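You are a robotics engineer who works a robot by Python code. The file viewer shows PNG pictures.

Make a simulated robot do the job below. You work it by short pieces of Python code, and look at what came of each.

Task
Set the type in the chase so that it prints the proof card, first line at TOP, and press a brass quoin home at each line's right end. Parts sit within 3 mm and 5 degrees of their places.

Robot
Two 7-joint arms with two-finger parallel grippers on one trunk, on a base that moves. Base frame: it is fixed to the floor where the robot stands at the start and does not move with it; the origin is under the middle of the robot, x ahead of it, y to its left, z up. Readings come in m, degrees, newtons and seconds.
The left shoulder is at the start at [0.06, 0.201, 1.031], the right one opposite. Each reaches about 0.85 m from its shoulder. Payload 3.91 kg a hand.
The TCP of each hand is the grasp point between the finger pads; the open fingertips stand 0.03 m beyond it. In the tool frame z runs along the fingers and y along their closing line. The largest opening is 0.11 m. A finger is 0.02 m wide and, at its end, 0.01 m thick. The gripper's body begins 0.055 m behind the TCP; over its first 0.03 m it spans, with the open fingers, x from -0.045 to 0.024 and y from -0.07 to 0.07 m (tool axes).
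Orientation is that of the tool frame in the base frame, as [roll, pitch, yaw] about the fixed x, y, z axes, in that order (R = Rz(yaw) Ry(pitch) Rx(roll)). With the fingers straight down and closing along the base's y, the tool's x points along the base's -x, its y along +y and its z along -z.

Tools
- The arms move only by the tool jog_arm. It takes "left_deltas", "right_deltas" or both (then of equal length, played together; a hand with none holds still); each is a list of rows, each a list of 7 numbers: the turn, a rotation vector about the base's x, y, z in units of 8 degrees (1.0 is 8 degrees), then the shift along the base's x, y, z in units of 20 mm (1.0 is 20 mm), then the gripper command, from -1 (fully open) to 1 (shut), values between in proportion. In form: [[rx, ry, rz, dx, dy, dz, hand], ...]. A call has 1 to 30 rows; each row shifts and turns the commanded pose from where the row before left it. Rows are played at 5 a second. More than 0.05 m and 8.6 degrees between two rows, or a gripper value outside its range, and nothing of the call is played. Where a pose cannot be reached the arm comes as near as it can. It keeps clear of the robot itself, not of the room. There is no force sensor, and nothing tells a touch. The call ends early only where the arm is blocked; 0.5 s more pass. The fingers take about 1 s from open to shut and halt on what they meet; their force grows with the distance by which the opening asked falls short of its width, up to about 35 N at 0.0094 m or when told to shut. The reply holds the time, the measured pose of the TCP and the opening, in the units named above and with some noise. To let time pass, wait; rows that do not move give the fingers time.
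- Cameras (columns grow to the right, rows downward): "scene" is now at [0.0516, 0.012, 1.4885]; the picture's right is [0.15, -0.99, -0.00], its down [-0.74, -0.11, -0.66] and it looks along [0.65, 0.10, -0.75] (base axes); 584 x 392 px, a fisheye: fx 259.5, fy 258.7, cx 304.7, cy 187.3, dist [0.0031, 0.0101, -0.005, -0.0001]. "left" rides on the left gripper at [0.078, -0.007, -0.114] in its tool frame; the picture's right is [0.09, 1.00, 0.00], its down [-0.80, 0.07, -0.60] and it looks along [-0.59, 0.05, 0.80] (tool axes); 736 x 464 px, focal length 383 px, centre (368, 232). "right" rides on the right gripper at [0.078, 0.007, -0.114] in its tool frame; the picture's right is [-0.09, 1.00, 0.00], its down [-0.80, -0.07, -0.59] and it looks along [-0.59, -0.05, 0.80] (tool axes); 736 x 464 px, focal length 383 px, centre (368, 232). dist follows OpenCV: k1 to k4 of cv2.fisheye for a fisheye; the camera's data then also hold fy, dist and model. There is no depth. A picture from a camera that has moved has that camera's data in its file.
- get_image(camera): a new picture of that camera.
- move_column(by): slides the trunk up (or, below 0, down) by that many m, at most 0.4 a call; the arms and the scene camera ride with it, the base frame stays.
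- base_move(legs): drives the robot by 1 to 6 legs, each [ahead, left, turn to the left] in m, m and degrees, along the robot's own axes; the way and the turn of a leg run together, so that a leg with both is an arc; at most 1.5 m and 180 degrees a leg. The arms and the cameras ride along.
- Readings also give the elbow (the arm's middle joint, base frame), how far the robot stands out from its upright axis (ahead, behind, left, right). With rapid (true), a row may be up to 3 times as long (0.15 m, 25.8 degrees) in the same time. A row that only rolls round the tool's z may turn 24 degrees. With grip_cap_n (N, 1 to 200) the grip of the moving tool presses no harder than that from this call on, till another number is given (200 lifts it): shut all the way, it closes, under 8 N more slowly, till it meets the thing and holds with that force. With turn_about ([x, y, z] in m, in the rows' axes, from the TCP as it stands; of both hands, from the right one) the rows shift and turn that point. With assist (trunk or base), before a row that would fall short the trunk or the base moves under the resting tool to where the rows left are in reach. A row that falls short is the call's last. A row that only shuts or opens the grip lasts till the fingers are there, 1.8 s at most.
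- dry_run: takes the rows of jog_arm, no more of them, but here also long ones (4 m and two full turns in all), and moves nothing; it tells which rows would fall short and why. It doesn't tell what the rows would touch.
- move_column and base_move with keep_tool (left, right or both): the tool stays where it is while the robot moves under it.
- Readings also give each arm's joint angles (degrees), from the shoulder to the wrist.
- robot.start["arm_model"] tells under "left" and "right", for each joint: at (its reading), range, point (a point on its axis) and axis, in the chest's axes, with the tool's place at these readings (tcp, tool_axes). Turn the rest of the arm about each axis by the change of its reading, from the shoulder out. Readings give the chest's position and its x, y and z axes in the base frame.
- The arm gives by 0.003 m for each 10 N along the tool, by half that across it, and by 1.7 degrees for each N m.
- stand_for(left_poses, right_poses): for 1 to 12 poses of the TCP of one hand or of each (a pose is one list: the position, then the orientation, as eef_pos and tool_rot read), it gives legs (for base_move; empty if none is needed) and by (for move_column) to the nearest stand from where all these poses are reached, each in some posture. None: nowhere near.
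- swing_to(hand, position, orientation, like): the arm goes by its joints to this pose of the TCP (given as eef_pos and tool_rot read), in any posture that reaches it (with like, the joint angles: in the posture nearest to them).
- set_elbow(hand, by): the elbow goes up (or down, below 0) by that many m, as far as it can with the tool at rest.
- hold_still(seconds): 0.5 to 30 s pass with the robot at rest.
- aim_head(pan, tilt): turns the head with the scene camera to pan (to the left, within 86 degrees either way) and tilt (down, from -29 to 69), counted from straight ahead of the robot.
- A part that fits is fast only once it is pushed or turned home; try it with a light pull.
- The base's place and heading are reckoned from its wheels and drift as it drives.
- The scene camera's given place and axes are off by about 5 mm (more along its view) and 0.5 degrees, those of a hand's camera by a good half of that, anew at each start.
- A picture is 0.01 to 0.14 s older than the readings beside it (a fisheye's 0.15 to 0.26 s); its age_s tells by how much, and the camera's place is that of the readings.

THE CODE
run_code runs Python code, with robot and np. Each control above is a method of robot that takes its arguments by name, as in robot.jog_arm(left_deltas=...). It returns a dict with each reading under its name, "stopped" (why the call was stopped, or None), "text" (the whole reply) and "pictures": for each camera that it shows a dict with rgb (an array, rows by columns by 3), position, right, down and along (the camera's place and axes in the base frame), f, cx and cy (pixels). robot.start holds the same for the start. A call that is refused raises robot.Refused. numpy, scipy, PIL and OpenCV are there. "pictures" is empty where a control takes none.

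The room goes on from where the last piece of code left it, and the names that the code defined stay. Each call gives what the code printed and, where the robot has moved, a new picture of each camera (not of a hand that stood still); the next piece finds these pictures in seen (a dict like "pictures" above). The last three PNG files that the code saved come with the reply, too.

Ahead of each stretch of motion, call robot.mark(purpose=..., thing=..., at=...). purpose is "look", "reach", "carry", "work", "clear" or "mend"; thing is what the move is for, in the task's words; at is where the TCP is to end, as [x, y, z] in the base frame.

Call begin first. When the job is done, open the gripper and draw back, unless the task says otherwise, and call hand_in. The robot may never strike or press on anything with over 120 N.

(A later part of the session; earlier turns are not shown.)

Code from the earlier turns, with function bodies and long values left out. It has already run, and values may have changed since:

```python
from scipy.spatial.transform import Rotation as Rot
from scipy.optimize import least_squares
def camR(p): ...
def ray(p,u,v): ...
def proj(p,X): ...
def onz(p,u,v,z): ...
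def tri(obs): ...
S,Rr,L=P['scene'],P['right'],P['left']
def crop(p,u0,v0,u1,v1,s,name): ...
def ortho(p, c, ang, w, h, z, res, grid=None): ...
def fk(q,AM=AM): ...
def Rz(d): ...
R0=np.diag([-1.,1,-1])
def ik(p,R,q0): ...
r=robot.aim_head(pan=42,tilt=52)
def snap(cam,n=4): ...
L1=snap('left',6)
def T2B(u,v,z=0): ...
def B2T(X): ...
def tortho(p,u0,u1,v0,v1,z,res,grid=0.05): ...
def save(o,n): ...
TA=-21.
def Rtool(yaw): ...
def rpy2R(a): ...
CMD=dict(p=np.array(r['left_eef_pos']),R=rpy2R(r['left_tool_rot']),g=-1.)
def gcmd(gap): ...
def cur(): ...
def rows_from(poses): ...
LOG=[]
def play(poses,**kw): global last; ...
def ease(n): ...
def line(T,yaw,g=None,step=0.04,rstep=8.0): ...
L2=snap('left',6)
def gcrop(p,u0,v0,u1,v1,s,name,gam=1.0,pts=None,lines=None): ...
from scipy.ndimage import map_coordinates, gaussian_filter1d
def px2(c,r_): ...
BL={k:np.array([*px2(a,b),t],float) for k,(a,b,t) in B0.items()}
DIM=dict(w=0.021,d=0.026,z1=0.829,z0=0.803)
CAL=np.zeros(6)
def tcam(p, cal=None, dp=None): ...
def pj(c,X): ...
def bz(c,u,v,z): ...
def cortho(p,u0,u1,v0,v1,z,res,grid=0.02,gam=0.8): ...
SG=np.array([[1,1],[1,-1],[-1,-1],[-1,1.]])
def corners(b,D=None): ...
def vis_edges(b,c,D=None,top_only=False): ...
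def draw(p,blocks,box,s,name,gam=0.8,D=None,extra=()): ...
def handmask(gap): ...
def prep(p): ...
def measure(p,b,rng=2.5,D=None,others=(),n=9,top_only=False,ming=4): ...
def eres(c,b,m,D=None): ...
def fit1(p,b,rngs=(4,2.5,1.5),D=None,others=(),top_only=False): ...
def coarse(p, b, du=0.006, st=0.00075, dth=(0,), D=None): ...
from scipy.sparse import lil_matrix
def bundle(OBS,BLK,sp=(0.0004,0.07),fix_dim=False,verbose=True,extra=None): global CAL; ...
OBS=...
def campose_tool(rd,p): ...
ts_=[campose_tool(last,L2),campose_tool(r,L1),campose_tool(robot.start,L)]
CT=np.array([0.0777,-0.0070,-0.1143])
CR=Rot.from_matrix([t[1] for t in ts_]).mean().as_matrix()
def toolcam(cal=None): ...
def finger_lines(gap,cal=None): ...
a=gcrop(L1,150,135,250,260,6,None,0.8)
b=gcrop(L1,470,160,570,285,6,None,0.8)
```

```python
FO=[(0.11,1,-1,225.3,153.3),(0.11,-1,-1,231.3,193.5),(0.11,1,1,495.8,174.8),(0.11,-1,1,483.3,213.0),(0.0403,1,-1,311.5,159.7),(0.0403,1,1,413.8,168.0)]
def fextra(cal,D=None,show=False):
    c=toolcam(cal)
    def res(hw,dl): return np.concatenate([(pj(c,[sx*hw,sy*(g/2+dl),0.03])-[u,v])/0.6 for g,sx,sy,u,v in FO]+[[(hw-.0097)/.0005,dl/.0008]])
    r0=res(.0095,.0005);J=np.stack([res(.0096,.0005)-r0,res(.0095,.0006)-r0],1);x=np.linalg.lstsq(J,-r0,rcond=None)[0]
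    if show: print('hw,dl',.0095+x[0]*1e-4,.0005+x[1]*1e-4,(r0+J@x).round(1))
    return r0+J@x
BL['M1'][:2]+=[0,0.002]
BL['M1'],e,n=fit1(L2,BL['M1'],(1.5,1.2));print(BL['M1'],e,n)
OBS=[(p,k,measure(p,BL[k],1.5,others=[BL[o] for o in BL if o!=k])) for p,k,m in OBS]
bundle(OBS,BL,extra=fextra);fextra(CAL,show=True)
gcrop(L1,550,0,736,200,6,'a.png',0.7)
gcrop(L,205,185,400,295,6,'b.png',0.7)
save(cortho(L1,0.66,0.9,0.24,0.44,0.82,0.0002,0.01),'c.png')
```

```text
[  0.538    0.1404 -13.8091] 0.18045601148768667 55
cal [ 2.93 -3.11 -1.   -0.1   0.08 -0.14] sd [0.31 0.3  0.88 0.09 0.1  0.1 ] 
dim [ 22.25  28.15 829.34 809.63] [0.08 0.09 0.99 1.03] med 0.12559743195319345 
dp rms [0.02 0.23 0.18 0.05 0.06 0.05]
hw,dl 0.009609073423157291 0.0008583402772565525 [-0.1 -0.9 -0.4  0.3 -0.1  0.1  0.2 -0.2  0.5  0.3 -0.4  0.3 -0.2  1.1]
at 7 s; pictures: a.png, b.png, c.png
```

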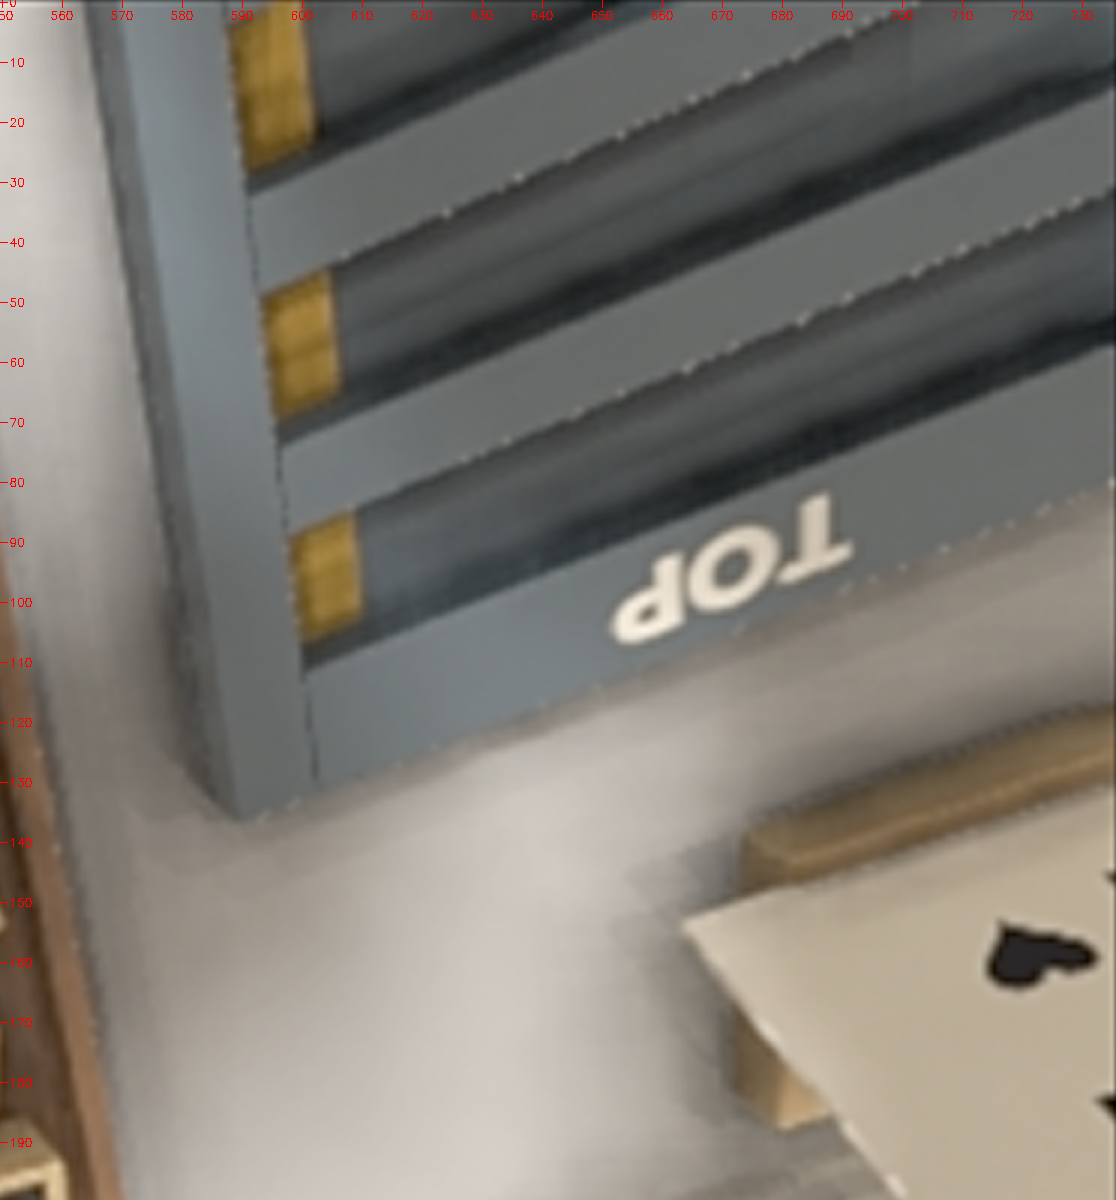

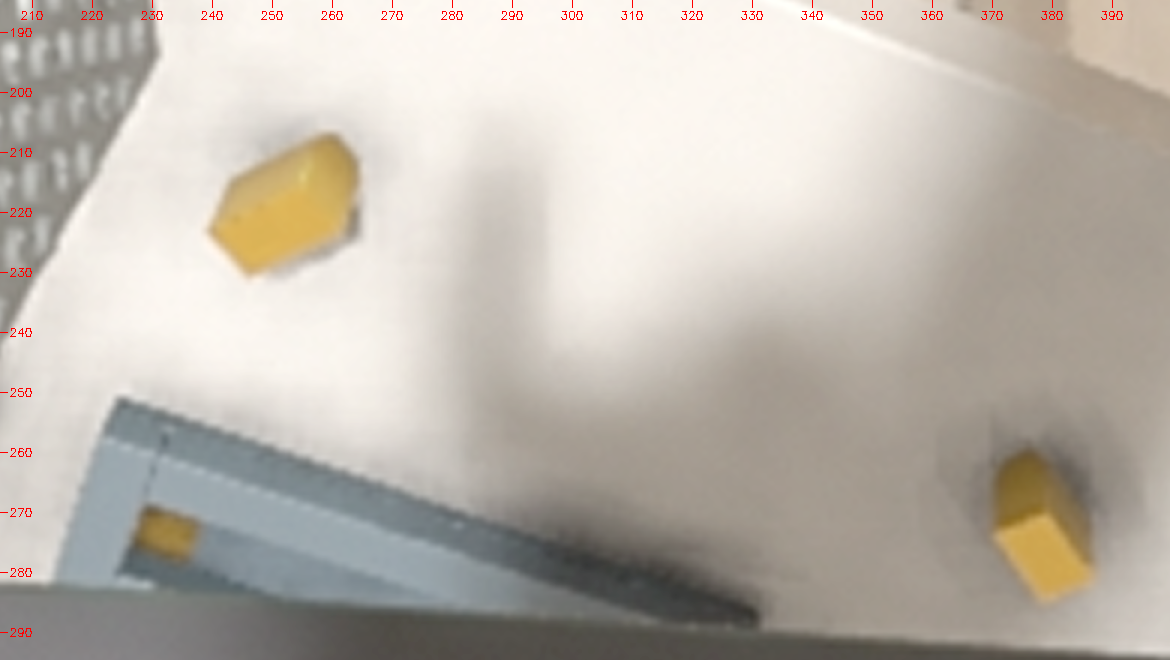

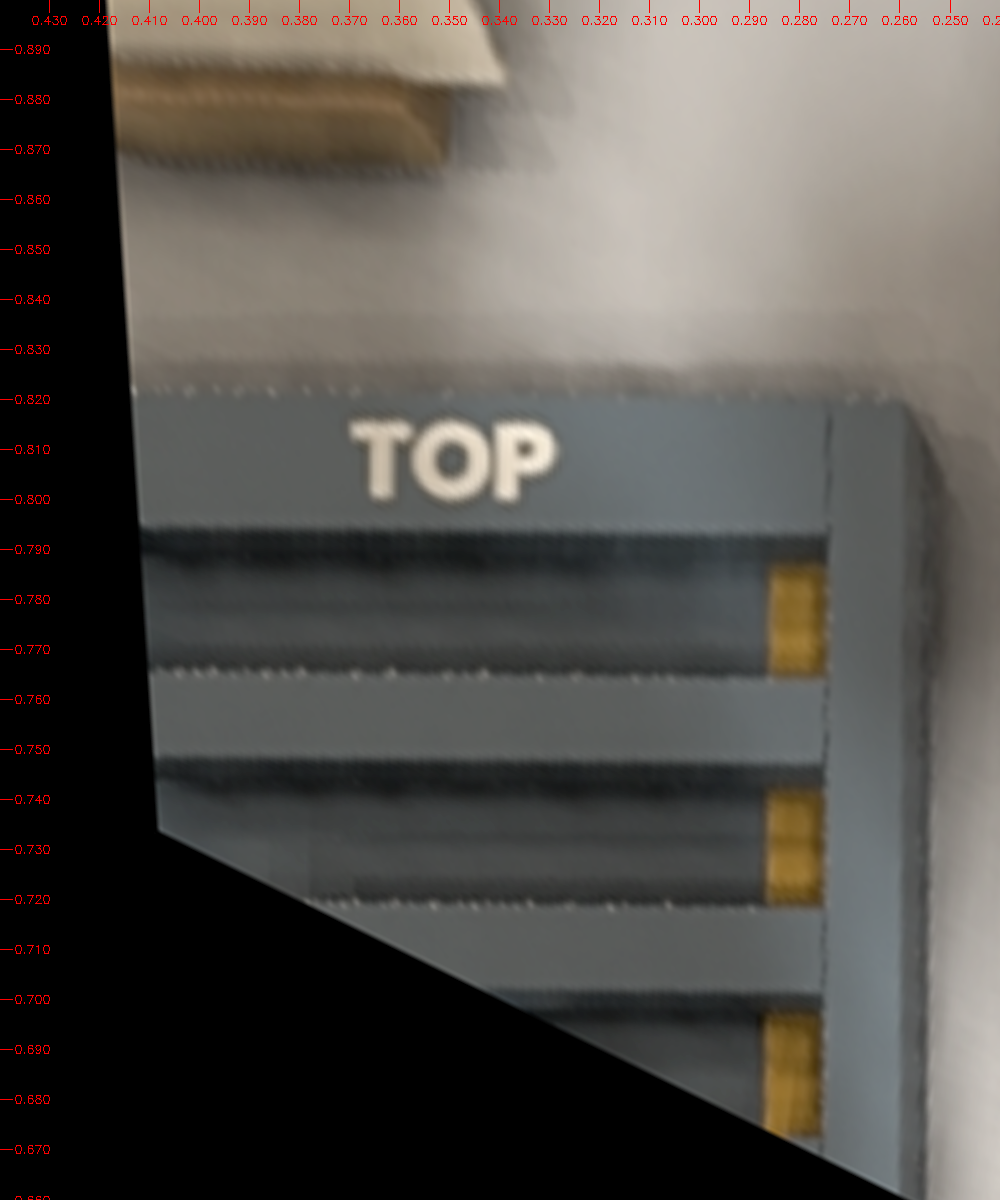

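```python
def rect(c,th,a,b): return (SG*[a/2,b/2])@Rz(th)[:2,:2].T+np.asarray(c)[:2]
def pdist(A,B):
    # signed distance between convex polygons
    sep=-1
    for X,Y in((A,B),(B,A)):
        for i in range(4):
            n=(X[i]+X[(i+1)%4])/2-X.mean(0);n/=np.linalg.norm(n);sep=max(sep,((Y-X[i])@n).min())
    if sep<=0: return sep
    d=1
    for X,Y in((A,B),(B,A)):
        for i in range(4):
            e=X[(i+1)%4]-X[i];t=np.clip((Y-X[i])@e/(e@e),0,1);d=min(d,np.linalg.norm(Y-X[i]-t[:,None]*e,axis=1).min())
    return d
def fclear(k,gap,rem,off=0,offx=0):
    b=BL[k];e=Rz(b[2])[:2,0];ex=Rz(b[2])[:2,1];out=[]
    for s in(1,-1):
        F=rect(b[:2]+e*(off+s*(gap/2+.005))+ex*offx,b[2],.01,.02)
        ds=sorted((round(1000*pdist(F,rect(BL[o],BL[o][2],.028,.022)),1),o) for o in rem if o!=k)
        out.append([(float(a),o) for a,o in ds if a<6])
    return out
for k in BL: print(k,BL[k],fclear(k,0.033,BL.keys()))
```

```text
E1 [  0.8909   0.1983 173.4513] [[(-1.0, 'P')], []]
P [  0.8489   0.1902 -14.035 ] [[(-0.7, 'E1')], [(2.0, 'E2')]]
E2 [  0.8037   0.197  187.003 ] [[(-1.4, 'R1')], [(3.2, 'P')]]
R1 [ 0.7613  0.1962 28.6685] [[(-0.2, 'E2')], []]
S [  0.7013   0.2027 -16.4106] [[], []]
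T [  0.6418   0.1983 -92.6476] [[], []]
R3 [  0.5742   0.1996 -51.7473] [[], []]
K [  0.8951   0.1415 -91.4696] [[], []]
L [ 0.8454  0.1422 89.2596] [[], []]
A1 [  0.7752   0.1417 206.8137] [[(3.4, 'R2')], []]
R2 [ 0.7329  0.1418 82.0629] [[], []]
D [ 0.6815  0.1496 75.9388] [[], []]
N [ 0.6302  0.1503 94.8856] [[], []]
H [  0.5918   0.15   -15.6605] [[(-1.0, 'N')], []]
M1 [  0.5362   0.1417 -13.7837] [[], []]
G [   0.8689    0.0904 -106.3014] [[], []]
B [ 0.7945  0.0886 89.3564] [[], []]
A2 [ 0.7615  0.0908 93.8994] [[], []]
U [ 0.7208  0.0939 -9.8965] [[(1.2, 'A2')], []]
Y [  0.6493   0.0903 157.4028] [[], []]
F [  0.5949   0.0915 -90.9535] [[], []]
M2 [ 0.5318  0.0959 56.1893] [[], []]
at 7 s; pictures: none, as the robot has not moved
```

```python
def sstep(x): x=np.clip(x,0,1); return x*x*(3-2*x)
def trap(n,ramp=2.5):
    v=np.minimum(1,np.minimum(np.arange(n)+1,n-np.arange(n))/ramp); return np.cumsum(v)/v.sum()
def arc(T,yaw,g=None,rise=(),zc=None,tail=(),step=0.042,rstep=8.4,start=None):
    """rise: heights climbed straight up first; zc: cruise height; tail: heights above T passed straight down at the end"""
    p0,y0=cur() if start is None else start; T=np.array(T,float); g0=CMD['g']; g=g0 if g is None else g
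    out=[(p0+[0,0,h],y0,g0) for h in rise]
    a=out[-1][0] if out else p0; b=T+[0,0,tail[0] if tail else 0]
    n=3
    while True:
        s=trap(n);m=np.diff(np.r_[0,s]).max()
        if m*np.linalg.norm(b-a)<=step and m*abs(yaw-y0)<=rstep: break
        n+=1
    for i,k in enumerate(s):
        p=a+(b-a)*k
        if zc is not None:
            t=(i+1)/n; p[2]+=max(0,zc-(a[2]+b[2])/2)*np.sin(np.pi*t)
        out.append((p,y0+(yaw-y0)*k,g))
    for h in list(tail[1:])+([0] if tail else []): out.append((T+[0,0,h],yaw,g))
    return [(T2B(*p),Rtool(y),gg) for p,y,gg in out]
def chk(ps):
    t=robot.dry_run(left_deltas=rows_from(ps[:30]))['text']
    if 'every row is in reach' not in t: raise RuntimeError(t)
PICS=[L1,L2]
def look(n=4):
    p=snap('left',n);p['gap']=last['left_finger_gap'];p['rd']=LOG[-1];p['cmd']=dict(CMD);PICS.append(p);return p
L2['rd']=LOG[-1];L2['cmd']=dict(CMD)
ZG=DIM['z1']-0.0065+0.03
b=BL['N'];tgt=[b[0],b[1],ZG+0.022]
ps=arc(tgt,b[2]-90,gcmd(0.034));print(len(ps));chk(ps)
robot.mark(purpose='reach',thing='type N',at=T2B(b[0],b[1],ZG).tolist())
play(ps);p=look()
draw(p,[BL[k] for k in BL if np.linalg.norm(BL[k][:2]-b[:2])<0.12],(100,0,640,300),2.2,'a.png')
```

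```text
13
t 9.9 T [0.6286 0.1499 0.8757] err mm [-1.6 -0.3  0.9] deg [ 0.12 -0.19  0.11] gap 0.0342 stop None
at 10 s; pictures: scene, left, a.png
```

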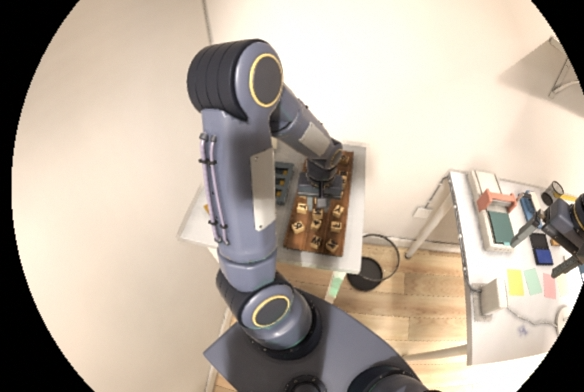

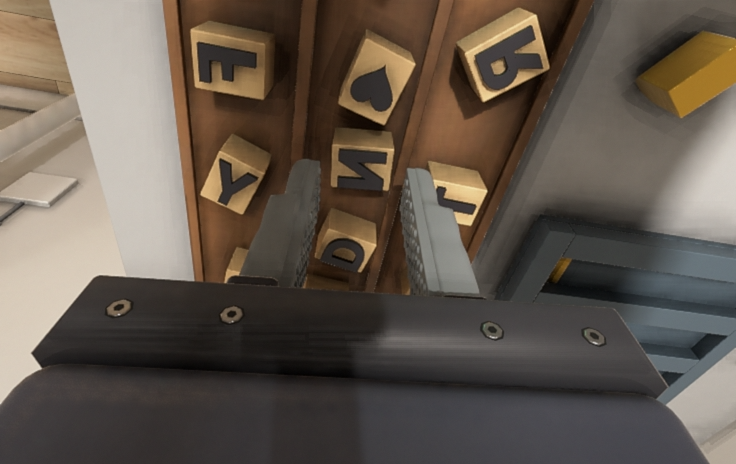

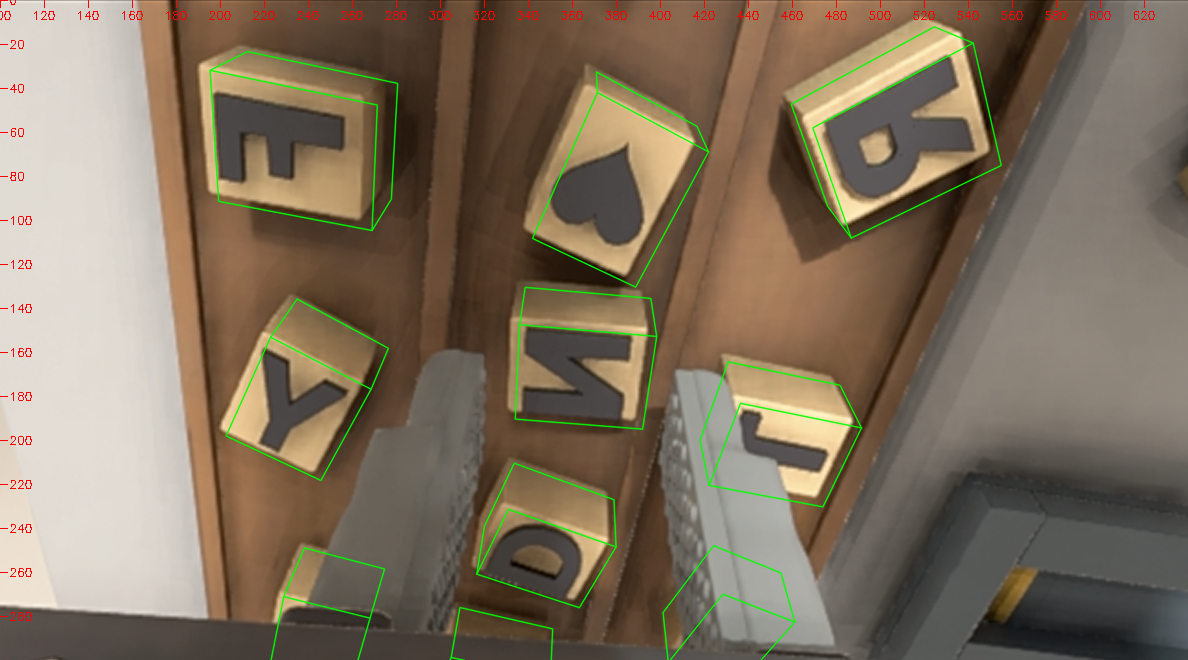

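```python
def addpic(p,keys,BLK=None,du=0.005,verbose=True):
    BLK=BLK or BL;c=tcam(p);prep(p);new=[]
    for k in keys:
        q=pj(c,corners(BLK[k])[:4])
        if not((q[:,0]>0)&(q[:,0]<736)&(q[:,1]>0)&(q[:,1]<300)).all(): continue
        if map_coordinates(p['mask'],q.T[::-1],order=0).sum()>1: continue
        b,sc=coarse(p,BLK[k],du,0.0005); oth=[BLK[o]+(b-BLK[k]) for o in keys if o!=k]
        b,e,n=fit1(p,b,(2.5,1.5),others=oth)
        if verbose: print(k,((b-BLK[k])*[1000,1000,1]).round(2),round(sc,1),round(e,2),n)
        if sc>12 and e<0.45: new.append((p,k,measure(p,b,1.5,others=oth)))
    return new
new=addpic(p,list(BL));OBS+=new
bundle(OBS,BL,sp=(0.0007,0.1),extra=fextra)
for q in PICS: print((q['dp']*[1e3,1e3,1e3,1,1,1]).round(2))
def campose_from(pos,R):
    return pos+R@CT,R@CR
def cmp(p):
    rd=p['rd'];a=campose_from(np.array(rd['left_eef_pos']),rpy2R(rd['left_tool_rot']));c=campose_from(p['cmd']['p'],p['cmd']['R'])
    t,R,_=fk(rd['left_joint angles']);A=np.array(rd['chest axes']).T;f=campose_from(np.array(rd['chest position'])+A@t,A@R)
    for nm,x in(('read',a),('cmd',c),('fk',f)):
        print(nm,(B2T(x[0]-p['position'])*1e3).round(2),Rot.from_matrix(Rz(-TA)@x[1]@camR(p).T@Rz(TA)).as_rotvec(degrees=True).round(2))
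print(last['text'])
cmp(L2);cmp(p)
```

```text
R3 [-1.63 -2.57  1.01] 25.0 0.3 72
D [-2.04 -1.96  0.35] 17.0 0.25 52
N [-1.59 -2.05  0.31] 23.5 0.24 63
H [-1.32 -2.65 -0.31] 25.0 0.22 63
Y [-1.39 -1.53  0.02] 25.0 0.28 63
F [-0.94 -2.2   0.66] 25.0 0.54 72
cal [ 3.   -2.91 -0.65 -0.02  0.05 -0.15] sd [0.34 0.3  0.81 0.09 0.11 0.1 ] 
dim [ 22.26  28.19 827.4  807.51] [0.08 0.1  1.05 1.1 ] med 0.12994156449852315 
dp rms [0.3  0.66 0.59 0.07 0.09 0.1 ]
[-0.42 -0.29  0.34 -0.   -0.05  0.04]
[ 0.24 -0.6  -0.83 -0.01  0.14  0.13]
[ 0.21  0.93  0.49  0.12  0.02 -0.12]
clock: 9.9
left_eef_pos: [0.6406, -0.0853, 0.8757]
left_tool_rot: [179.9, 0.2, 164.0]
left_finger_gap: 0.0342
left_joint angles: [-8.3, 20.8, -25.4, 120.8, -18.5, 36.1, 35.7]
left_elbow: [0.5235, 0.0563, 1.3337]
right_eef_pos: [0.2652, -0.4147, 1.1458]
right_tool_rot: [179.9, -0.1, 127.6]
right_finger_gap: 0.11
right_joint angles: [-5.3, 7.6, 14.7, 88.9, -20.7, 90.9, 21.0]
right_elbow: [-0.0016, -0.2523, 1.3481]
left joints allow a turn about the tool's z of: [230.0, -210.0]
trunk travel left (down, up): [-0.475, 0.115]
robot x, y, heading: [0.1806, 0.0212, -52.7]
stands out: [0.446, 0.287, 0.357, 0.385]
chest position: [0.1829, 0.0214, 1.0306]
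chest axes: [[0.6103, -0.7922, -0.0015], [0.7922, 0.6103, -0.0002], [0.001, -0.0011, 1.0]]
head pan, tilt: [42.0, 51.9]
read [ 0.18 -0.12 -1.51] [ 0.03 -0.04  0.07]
cmd [ 0.78 -0.56 -2.1 ] [0.03 0.06 0.07]
fk [-1.99  1.09 -0.51] [-0.07 -0.04  0.12]
read [ 1.05  2.12 -0.68] [-0.13 -0.04 -0.07]
cmd [ 3.03  2.85 -1.26] [-0.25  0.15 -0.18]
fk [-0.36  3.04  0.32] [-0.1  -0.08 -0.13]
at 10 s; pictures: none, as the robot has not moved
```

```python
print(seen['left']['position'],p['position'],seen['left']['age_s'],p['age_s'])
for i in range(3):
    q=robot.get_image(camera='left')['pictures']['left']; print(q['position'],q['age_s'])
print(np.abs(seen['left']['rgb'].astype(float)-p['rgb']).mean())
print(campose_tool(p['rd'],p)[0],campose_tool(L2['rd'],L2)[0],campose_tool(r,L1)[0],campose_tool(robot.start,L)[0])
def truetool(p):
    t,R=tcam(p)[:2];ct,cR=toolcam()[:2];Rt=R@cR.T;return t-Rt@ct,Rt
def yaw_of(Rt): M=Rt@R0.T;return np.degrees(np.arctan2(M[1,0],M[0,0]))
t,Rt=truetool(p);print(t,yaw_of(Rt),Rt[:,2],cur())
b,e,n=fit1(p,BL['N'],(2,1.2));print(b,e,n,Rt.T@(np.r_[b[:2],DIM['z1']]-t))
draw(p,[b],(280,100,450,230),7,'a.png')
save(cortho(p,0.61,0.65,0.13,0.17,DIM['z1']+0.002,0.00005,None),'b.png')
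```

```text
[ 0.5618 -0.0723  0.9904] [ 0.5618 -0.0723  0.9904] 0.082 0.082
[ 0.5618 -0.0723  0.9904] 0.082
[ 0.5618 -0.0723  0.9904] 0.082
[ 0.5618 -0.0723  0.9904] 0.082
7.863127030234883
[ 0.0789 -0.009  -0.115 ] [ 0.0778 -0.0072 -0.1158] [ 0.077  -0.0078 -0.1149] [ 0.0775 -0.0078 -0.1136]
[0.6277 0.1492 0.8769] 4.951823881030221 [ 0.0023  0.0064 -1.    ] (array([0.6302, 0.1503, 0.8748]), np.float64(4.885573256147096))
[ 0.6299  0.1495 94.9234] 0.0928666694511976 63 [-0.0022 -0.0002  0.0495]
at 10 s; pictures: a.png, b.png
```

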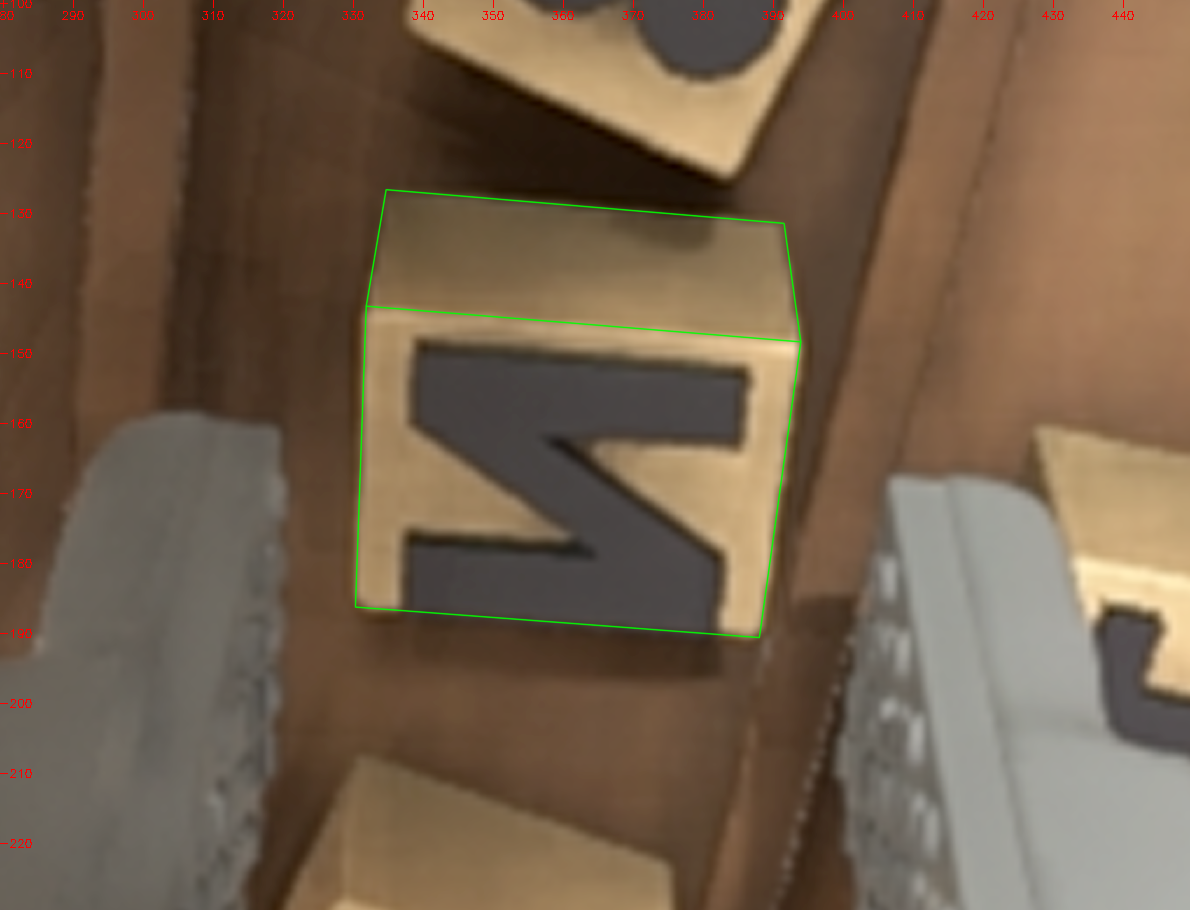

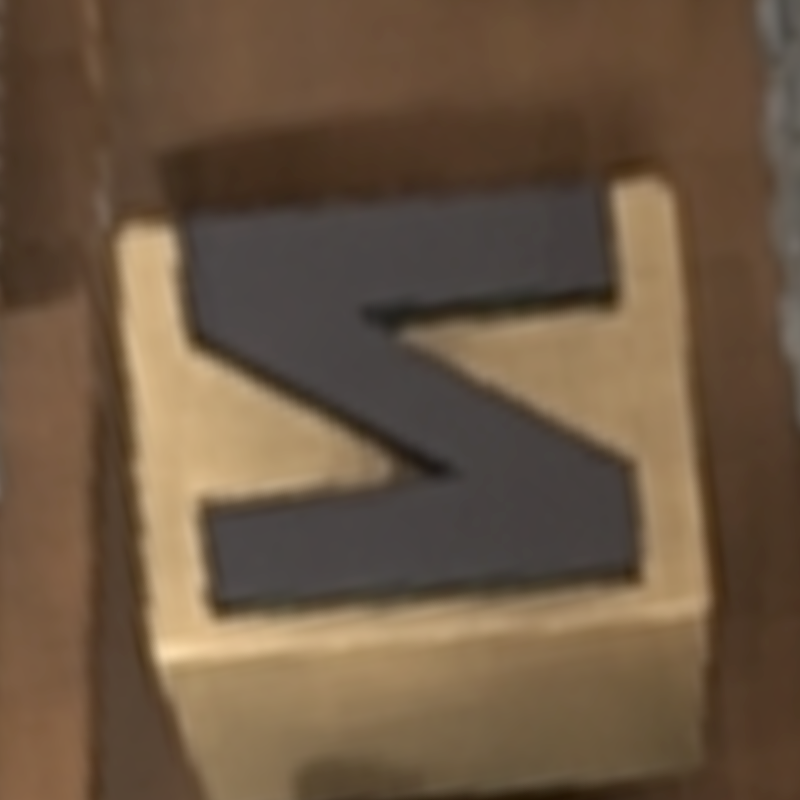

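```python
L1['rd']={k:v for k,v in r.items() if k!='pictures'};L1['cmd']=dict(p=np.array(r['left_eef_pos']),R=rpy2R(r['left_tool_rot']))
for q in PICS: q['given']={k:q[k].copy() for k in('position','right','down','along')}
def setsrc(q,wp=(0,1,0),wr=(1,1,0)):
    g=q['given'];rd=q['rd']
    Rs=[camR(g)@CR.T,rpy2R(rd['left_tool_rot']),q['cmd']['R']]
    Rt=Rot.from_matrix(Rs).mean(weights=np.array(wr,float)).as_matrix()
    ps=[g['position']-Rt@CT,np.array(rd['left_eef_pos']),q['cmd']['p']]
    t=np.average(ps,0,weights=wp);q['position']=t+Rt@CT;M=Rt@CR;q['right'],q['down'],q['along']=M.T.copy()
EB=0.0
def eres(c,b,m,D=None):
    C=corners(b,D);i=m[:,0].astype(int);j=m[:,1].astype(int)
    q=pj(c,C[i]+(C[j]-C[i])*m[:,2:3]); return (((q-m[:,3:5])*m[:,5:7]).sum(1)+EB)*m[:,7]
OBS=[(q,k,measure(q,BL[k],1.5,others=[BL[o] for o in BL if o!=k])) for q,k,m in OBS]
for nm,wp,wr in(('given',(1,0,0),(1,0,0)),('cmd',(0,0,1),(0,0,1)),('read',(0,1,0),(1,1,0))):
    for q in PICS: setsrc(q,wp,wr)
    for EB in(0,0.2):
        print('---',nm,EB);bundle(OBS,BL,sp=(0.0005,0.07),extra=fextra)
        t,Rt=truetool(p);print(Rt.T@(np.r_[BL['N'][:2],DIM['z1']]-t))
    for q in PICS: print((q['dp']*[1e3,1e3,1e3,1,1,1]).round(2))
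```

```text
--- given 0
cal [ 3.02 -2.97 -0.22 -0.02  0.05 -0.18] sd [0.3  0.26 0.75 0.08 0.1  0.1 ] 
dim [ 22.25  28.19 827.06 807.18] [0.07 0.08 0.82 0.85] med 0.12922764337057843 
dp rms [0.22 0.57 0.57 0.05 0.06 0.09]
[-0.0023 -0.0002  0.0498]
--- given 0.2
cal [ 2.99 -3.06 -0.1  -0.05  0.06 -0.18] sd [0.3  0.26 0.75 0.08 0.1  0.1 ] 
dim [ 21.96  27.89 827.26 807.45] [0.07 0.08 0.81 0.85] med 0.11578381371445565 
dp rms [0.26 0.56 0.52 0.05 0.05 0.09]
[-0.0022 -0.0002  0.0495]
[-0.35 -0.19  0.39 -0.   -0.03  0.02]
[ 0.11 -0.56 -0.74 -0.01  0.09  0.13]
[ 0.26  0.77  0.36  0.08  0.   -0.1 ]
--- cmd 0
cal [ 3.11 -3.03 -1.93 -0.11  0.02 -0.06] sd [0.31 0.27 0.76 0.08 0.1  0.1 ] 
dim [ 22.29  28.23 826.62 806.67] [0.07 0.08 0.82 0.86] med 0.1281830526747645 
dp rms [0.58 0.14 0.24 0.04 0.05 0.03]
[-0.0016 -0.0002  0.0485]
--- cmd 0.2
cal [ 3.09 -3.1  -1.8  -0.13  0.02 -0.06] sd [0.3  0.26 0.76 0.08 0.1  0.1 ] 
dim [ 22.    27.93 826.78 806.91] [0.07 0.08 0.82 0.85] med 0.11691634648312442 
dp rms [0.5  0.13 0.18 0.03 0.04 0.04]
[-0.0015 -0.0002  0.0482]
[ 0.42 -0.17 -0.22 -0.02 -0.04 -0.  ]
[0.29 0.1  0.01 0.01 0.03 0.05]
[-0.7   0.09  0.21  0.05  0.04 -0.05]
--- read 0
cal [ 3.19 -2.9  -1.09 -0.03 -0.01 -0.11] sd [0.3  0.27 0.75 0.08 0.1  0.1 ] 
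dim [ 22.25  28.19 826.84 806.94] [0.07 0.08 0.82 0.85] med 0.12751076759674496 
dp rms [0.18 0.19 0.16 0.04 0.07 0.07]
[-0.0019 -0.0002  0.049 ]
--- read 0.2
cal [ 3.16 -2.98 -0.97 -0.06 -0.   -0.11] sd [0.3  0.26 0.75 0.08 0.1  0.1 ] 
dim [ 21.96  27.89 827.02 807.2 ] [0.07 0.08 0.81 0.85] med 0.11467819578382045 
dp rms [0.1  0.17 0.1  0.03 0.06 0.08]
[-0.0018 -0.0002  0.0487]
[ 0.11 -0.13  0.07 -0.   -0.05  0.02]
[ 0.03 -0.11 -0.14 -0.    0.08  0.09]
[-0.13  0.25  0.08  0.06  0.03 -0.1 ]
at 10 s; pictures: none, as the robot has not moved
```

```python
EB=0.16
def dextra(cal,D): return np.r_[fextra(cal),(D['w']-.022)/.0001,(D['d']-.028)/.0001]
bundle(OBS,BL,sp=(0.0003,0.07),extra=dextra)
def look(n=4):
    p=snap('left',n);p['gap']=last['left_finger_gap'];p['rd']=LOG[-1];p['cmd']=dict(CMD)
    p['given']={k:p[k].copy() for k in('position','right','down','along')};setsrc(p);PICS.append(p);return p
ZG=DIM['z1']-0.0065+0.03
b=BL['N'];print(b,ZG)
def down(T,yaw,g=None,fr=(0.3,0.6,0.85,1.0),lat=(0.7,1,1,1)):
    p0,y0=cur();T=np.array(T,float);g=CMD['g'] if g is None else g
    return [(T2B(*(p0+(T-p0)*[l,l,f])),Rtool(y0+(yaw-y0)*l),g) for f,l in zip(fr,lat)]
play(down([b[0]+0.0008,b[1]+0.0002,ZG-0.0004],b[2]-90))
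p=look()
t,Rt=truetool(p);bb,e,n=fit1(p,BL['N'],(3,1.5));print(bb,e,n,Rt.T@(np.r_[bb[:2],DIM['z1']]-t),t)
draw(p,[bb],(270,120,460,260),6,'a.png')
```

```text
cal [ 3.15 -3.02 -0.96 -0.07  0.   -0.12] sd [0.29 0.25 0.64 0.07 0.09 0.09] 
dim [ 22.02  27.96 826.89 807.07] [0.05 0.05 0.61 0.64] med 0.11649026033555888 
dp rms [0.07 0.11 0.09 0.04 0.06 0.08]
[ 0.6304  0.1503 94.8856] 0.8503937253427177
t 11.1 T [0.6291 0.15   0.8511] err mm [-2.1 -0.4  1.1] deg [ 0.22 -0.18  0.01] gap 0.0342 stop None
[ 0.6316  0.15   95.0333] 0.11112567958433991 43 [-0.0023 -0.0003  0.0242] [0.6291 0.15   0.8511]
at 11 s; pictures: scene, left, a.png
```

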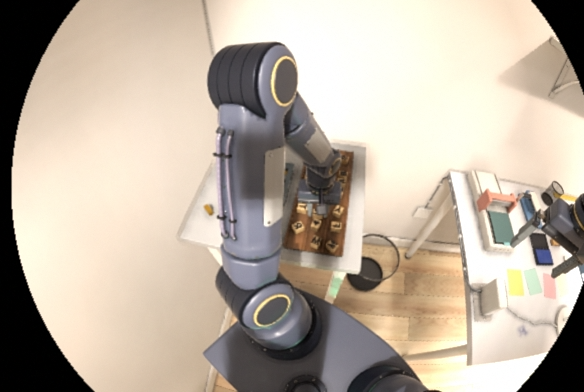

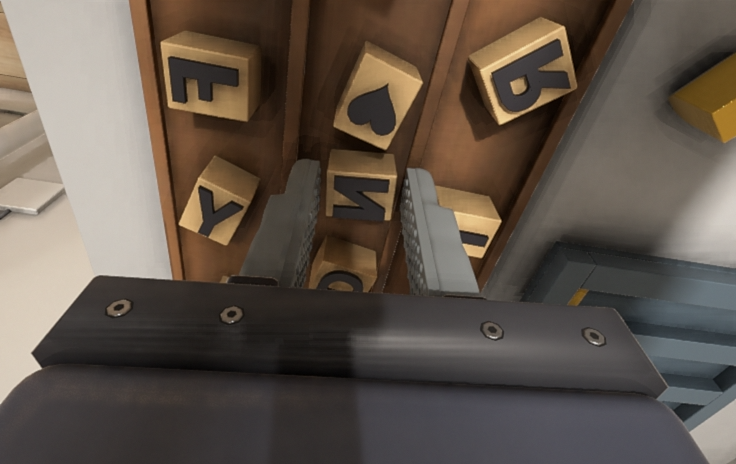

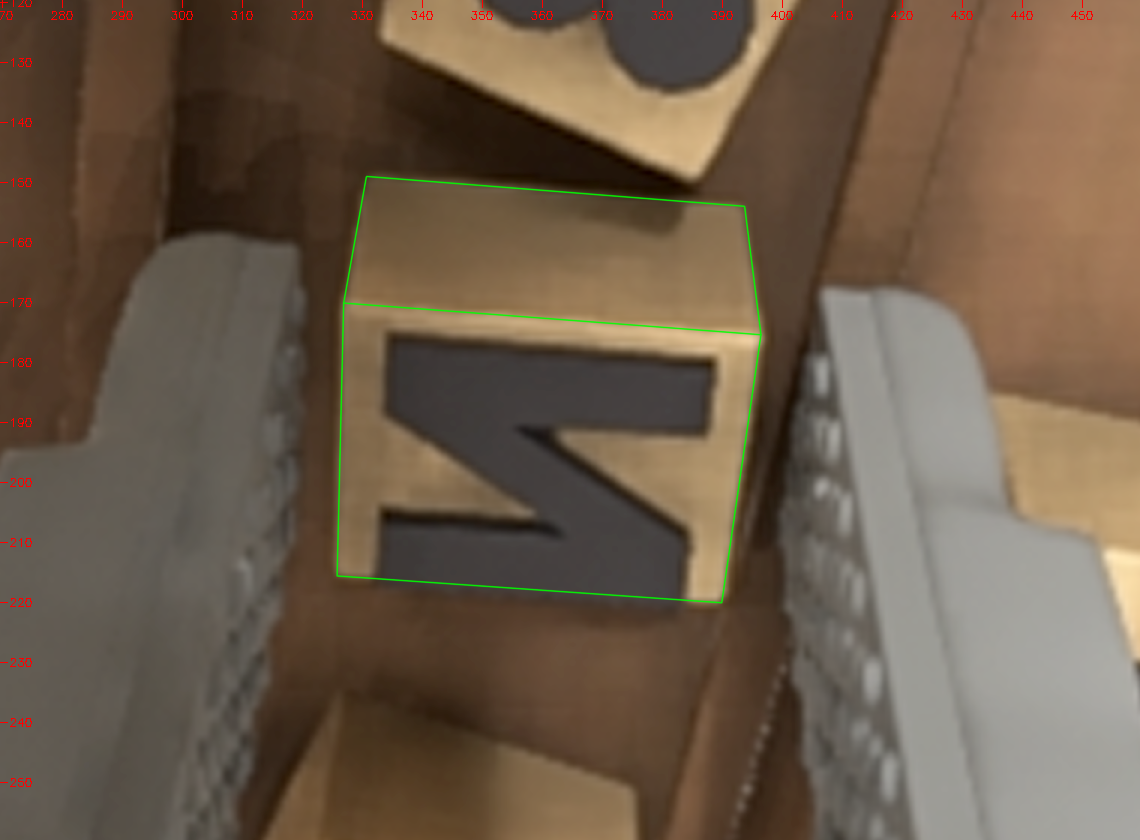

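```python
OBS+=addpic(p,list(BL))
bundle(OBS,BL,sp=(0.0003,0.07),extra=dextra)
for q in PICS: print((q['dp']*[1e3,1e3,1e3,1,1,1]).round(2))
t,Rt=truetool(p);bb,e,n=fit1(p,BL['N'],(3,1.5));rel=Rt.T@(np.r_[bb[:2],DIM['z1']]-t);print(rel)
d=Rt@(rel-[0,0,0.0235]);p0,y0=cur();print(d)
GH=gcmd(0.022)
ps=[(T2B(*(p0+d)),Rtool(y0),CMD['g']),(T2B(*(p0+d)),Rtool(y0),GH)]
play(ps);p=look()
t,Rt=truetool(p);bb,e,n=fit1(p,BL['N'],(3,1.5));print(bb,e,n,Rt.T@(np.r_[bb[:2],DIM['z1']]-t),t)
draw(p,[bb],(270,120,460,260),6,'a.png')
```

```text
R3 [ 1.    0.23 -0.28] 25.0 0.2 72
N [ 1.16 -0.3   0.15] 20.4 0.1 42
H [ 0.9  -0.19 -0.04] 25.0 0.19 63
Y [ 1.16 -0.89 -0.23] 21.9 0.16 62
F [ 0.82 -0.97  0.17] 25.0 0.13 72
cal [ 3.23 -3.13 -0.9  -0.11 -0.02 -0.12] sd [0.28 0.23 0.6  0.07 0.09 0.09] 
dim [ 21.95  27.89 827.44 807.6 ] [0.04 0.05 0.55 0.57] med 0.11865597329198027 
dp rms [0.15 0.1  0.33 0.04 0.06 0.11]
[ 0.11 -0.08  0.06 -0.01 -0.06  0.02]
[ 0.11 -0.12  0.03 -0.03  0.07  0.09]
[ 0.04  0.1   0.42  0.08  0.02 -0.17]
[-0.24  0.11 -0.51  0.    0.06  0.1 ]
[-0.0017 -0.0004  0.0231]
[ 0.0018 -0.0003  0.0004]
t 11.9 T [0.6311 0.1498 0.8528] err mm [-1.8 -0.4  2.4] deg [ 0.32 -0.17  0.01] gap 0.0272 stop None
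[ 0.6311  0.1499 95.1547] 0.06326394900891955 36 [0.     0.     0.0254] [0.6311 0.1498 0.8528]
at 12 s; pictures: scene, left, a.png
```

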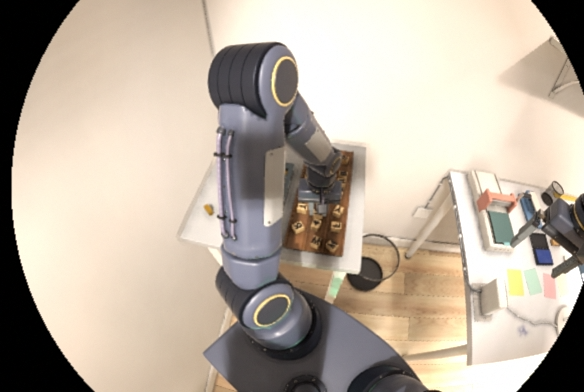

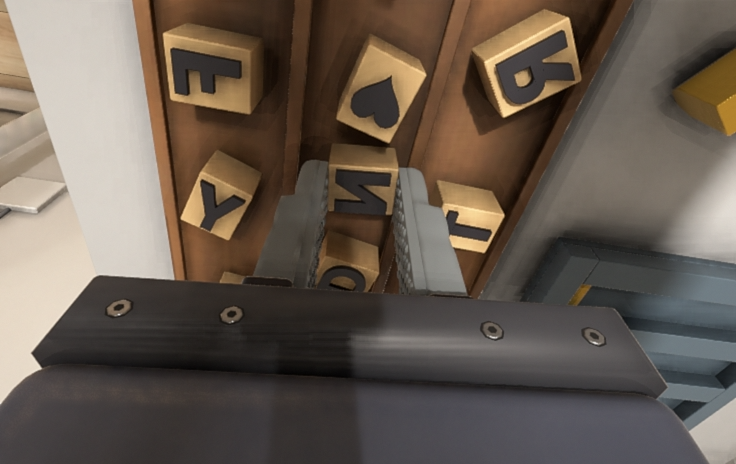

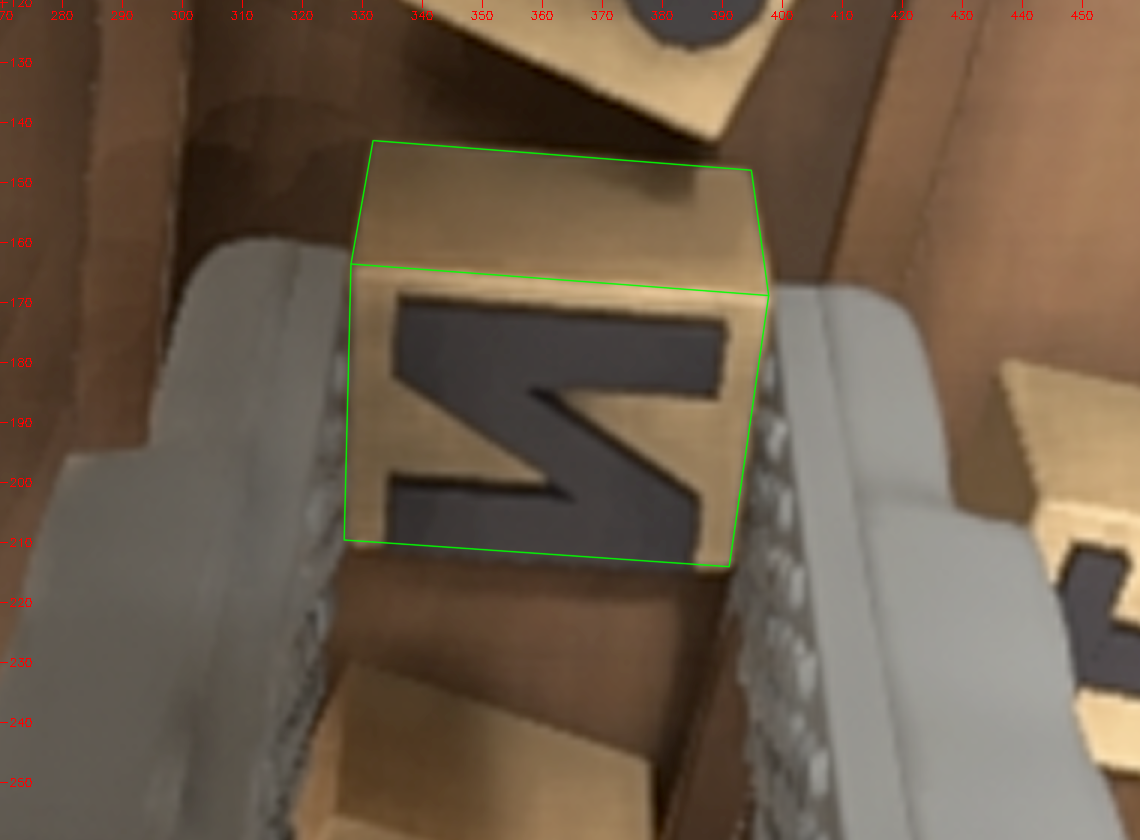

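```python
HELD=p
tgt=[0.735,0.405,ZG+0.028]
ps=arc(tgt,-90,rise=(0.008,0.022,0.034),zc=ZG+0.05);print(len(ps));chk(ps)
robot.mark(purpose='carry',thing='type N',at=T2B(0.735,0.408,ZG).tolist())
play(ps);p=look(6);print(last['text'])
gcrop(p,130,0,600,300,2.7,'a.png',0.7)
save(cortho(p,0.64,0.84,0.24,0.46,0.818,0.0002,0.01,0.7),'b.png')
```

```text
16
t 15.6 T [0.733  0.4057 0.8797] err mm [-2.   0.7  1.3] deg [0.1 0.1 0. ] gap 0.0272 stop None
clock: 15.6
left_eef_pos: [0.8297, 0.1161, 0.8797]
left_tool_rot: [-179.9, -0.1, 69.0]
left_finger_gap: 0.0272
left_joint angles: [43.4, 24.0, -10.8, 91.5, -10.4, 49.3, -105.6]
left_elbow: [0.5947, 0.1385, 1.289]
right_eef_pos: [0.2658, -0.4142, 1.146]
right_tool_rot: [179.9, -0.1, 127.6]
right_finger_gap: 0.11
right_joint angles: [-5.3, 7.6, 14.7, 88.8, -20.7, 90.9, 21.0]
right_elbow: [-0.0016, -0.2523, 1.3481]
left joints allow a turn about the tool's z of: [80.0, -330.0]
trunk travel left (down, up): [-0.475, 0.115]
robot x, y, heading: [0.1806, 0.0212, -52.7]
stands out: [0.446, 0.287, 0.659, 0.384]
chest position: [0.1838, 0.0213, 1.0313]
chest axes: [[0.6103, -0.7922, -0.0014], [0.7922, 0.6103, -0.0008], [0.0015, -0.0006, 1.0]]
head pan, tilt: [42.0, 51.9]
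at 16 s; pictures: scene, left, a.png, b.png
```

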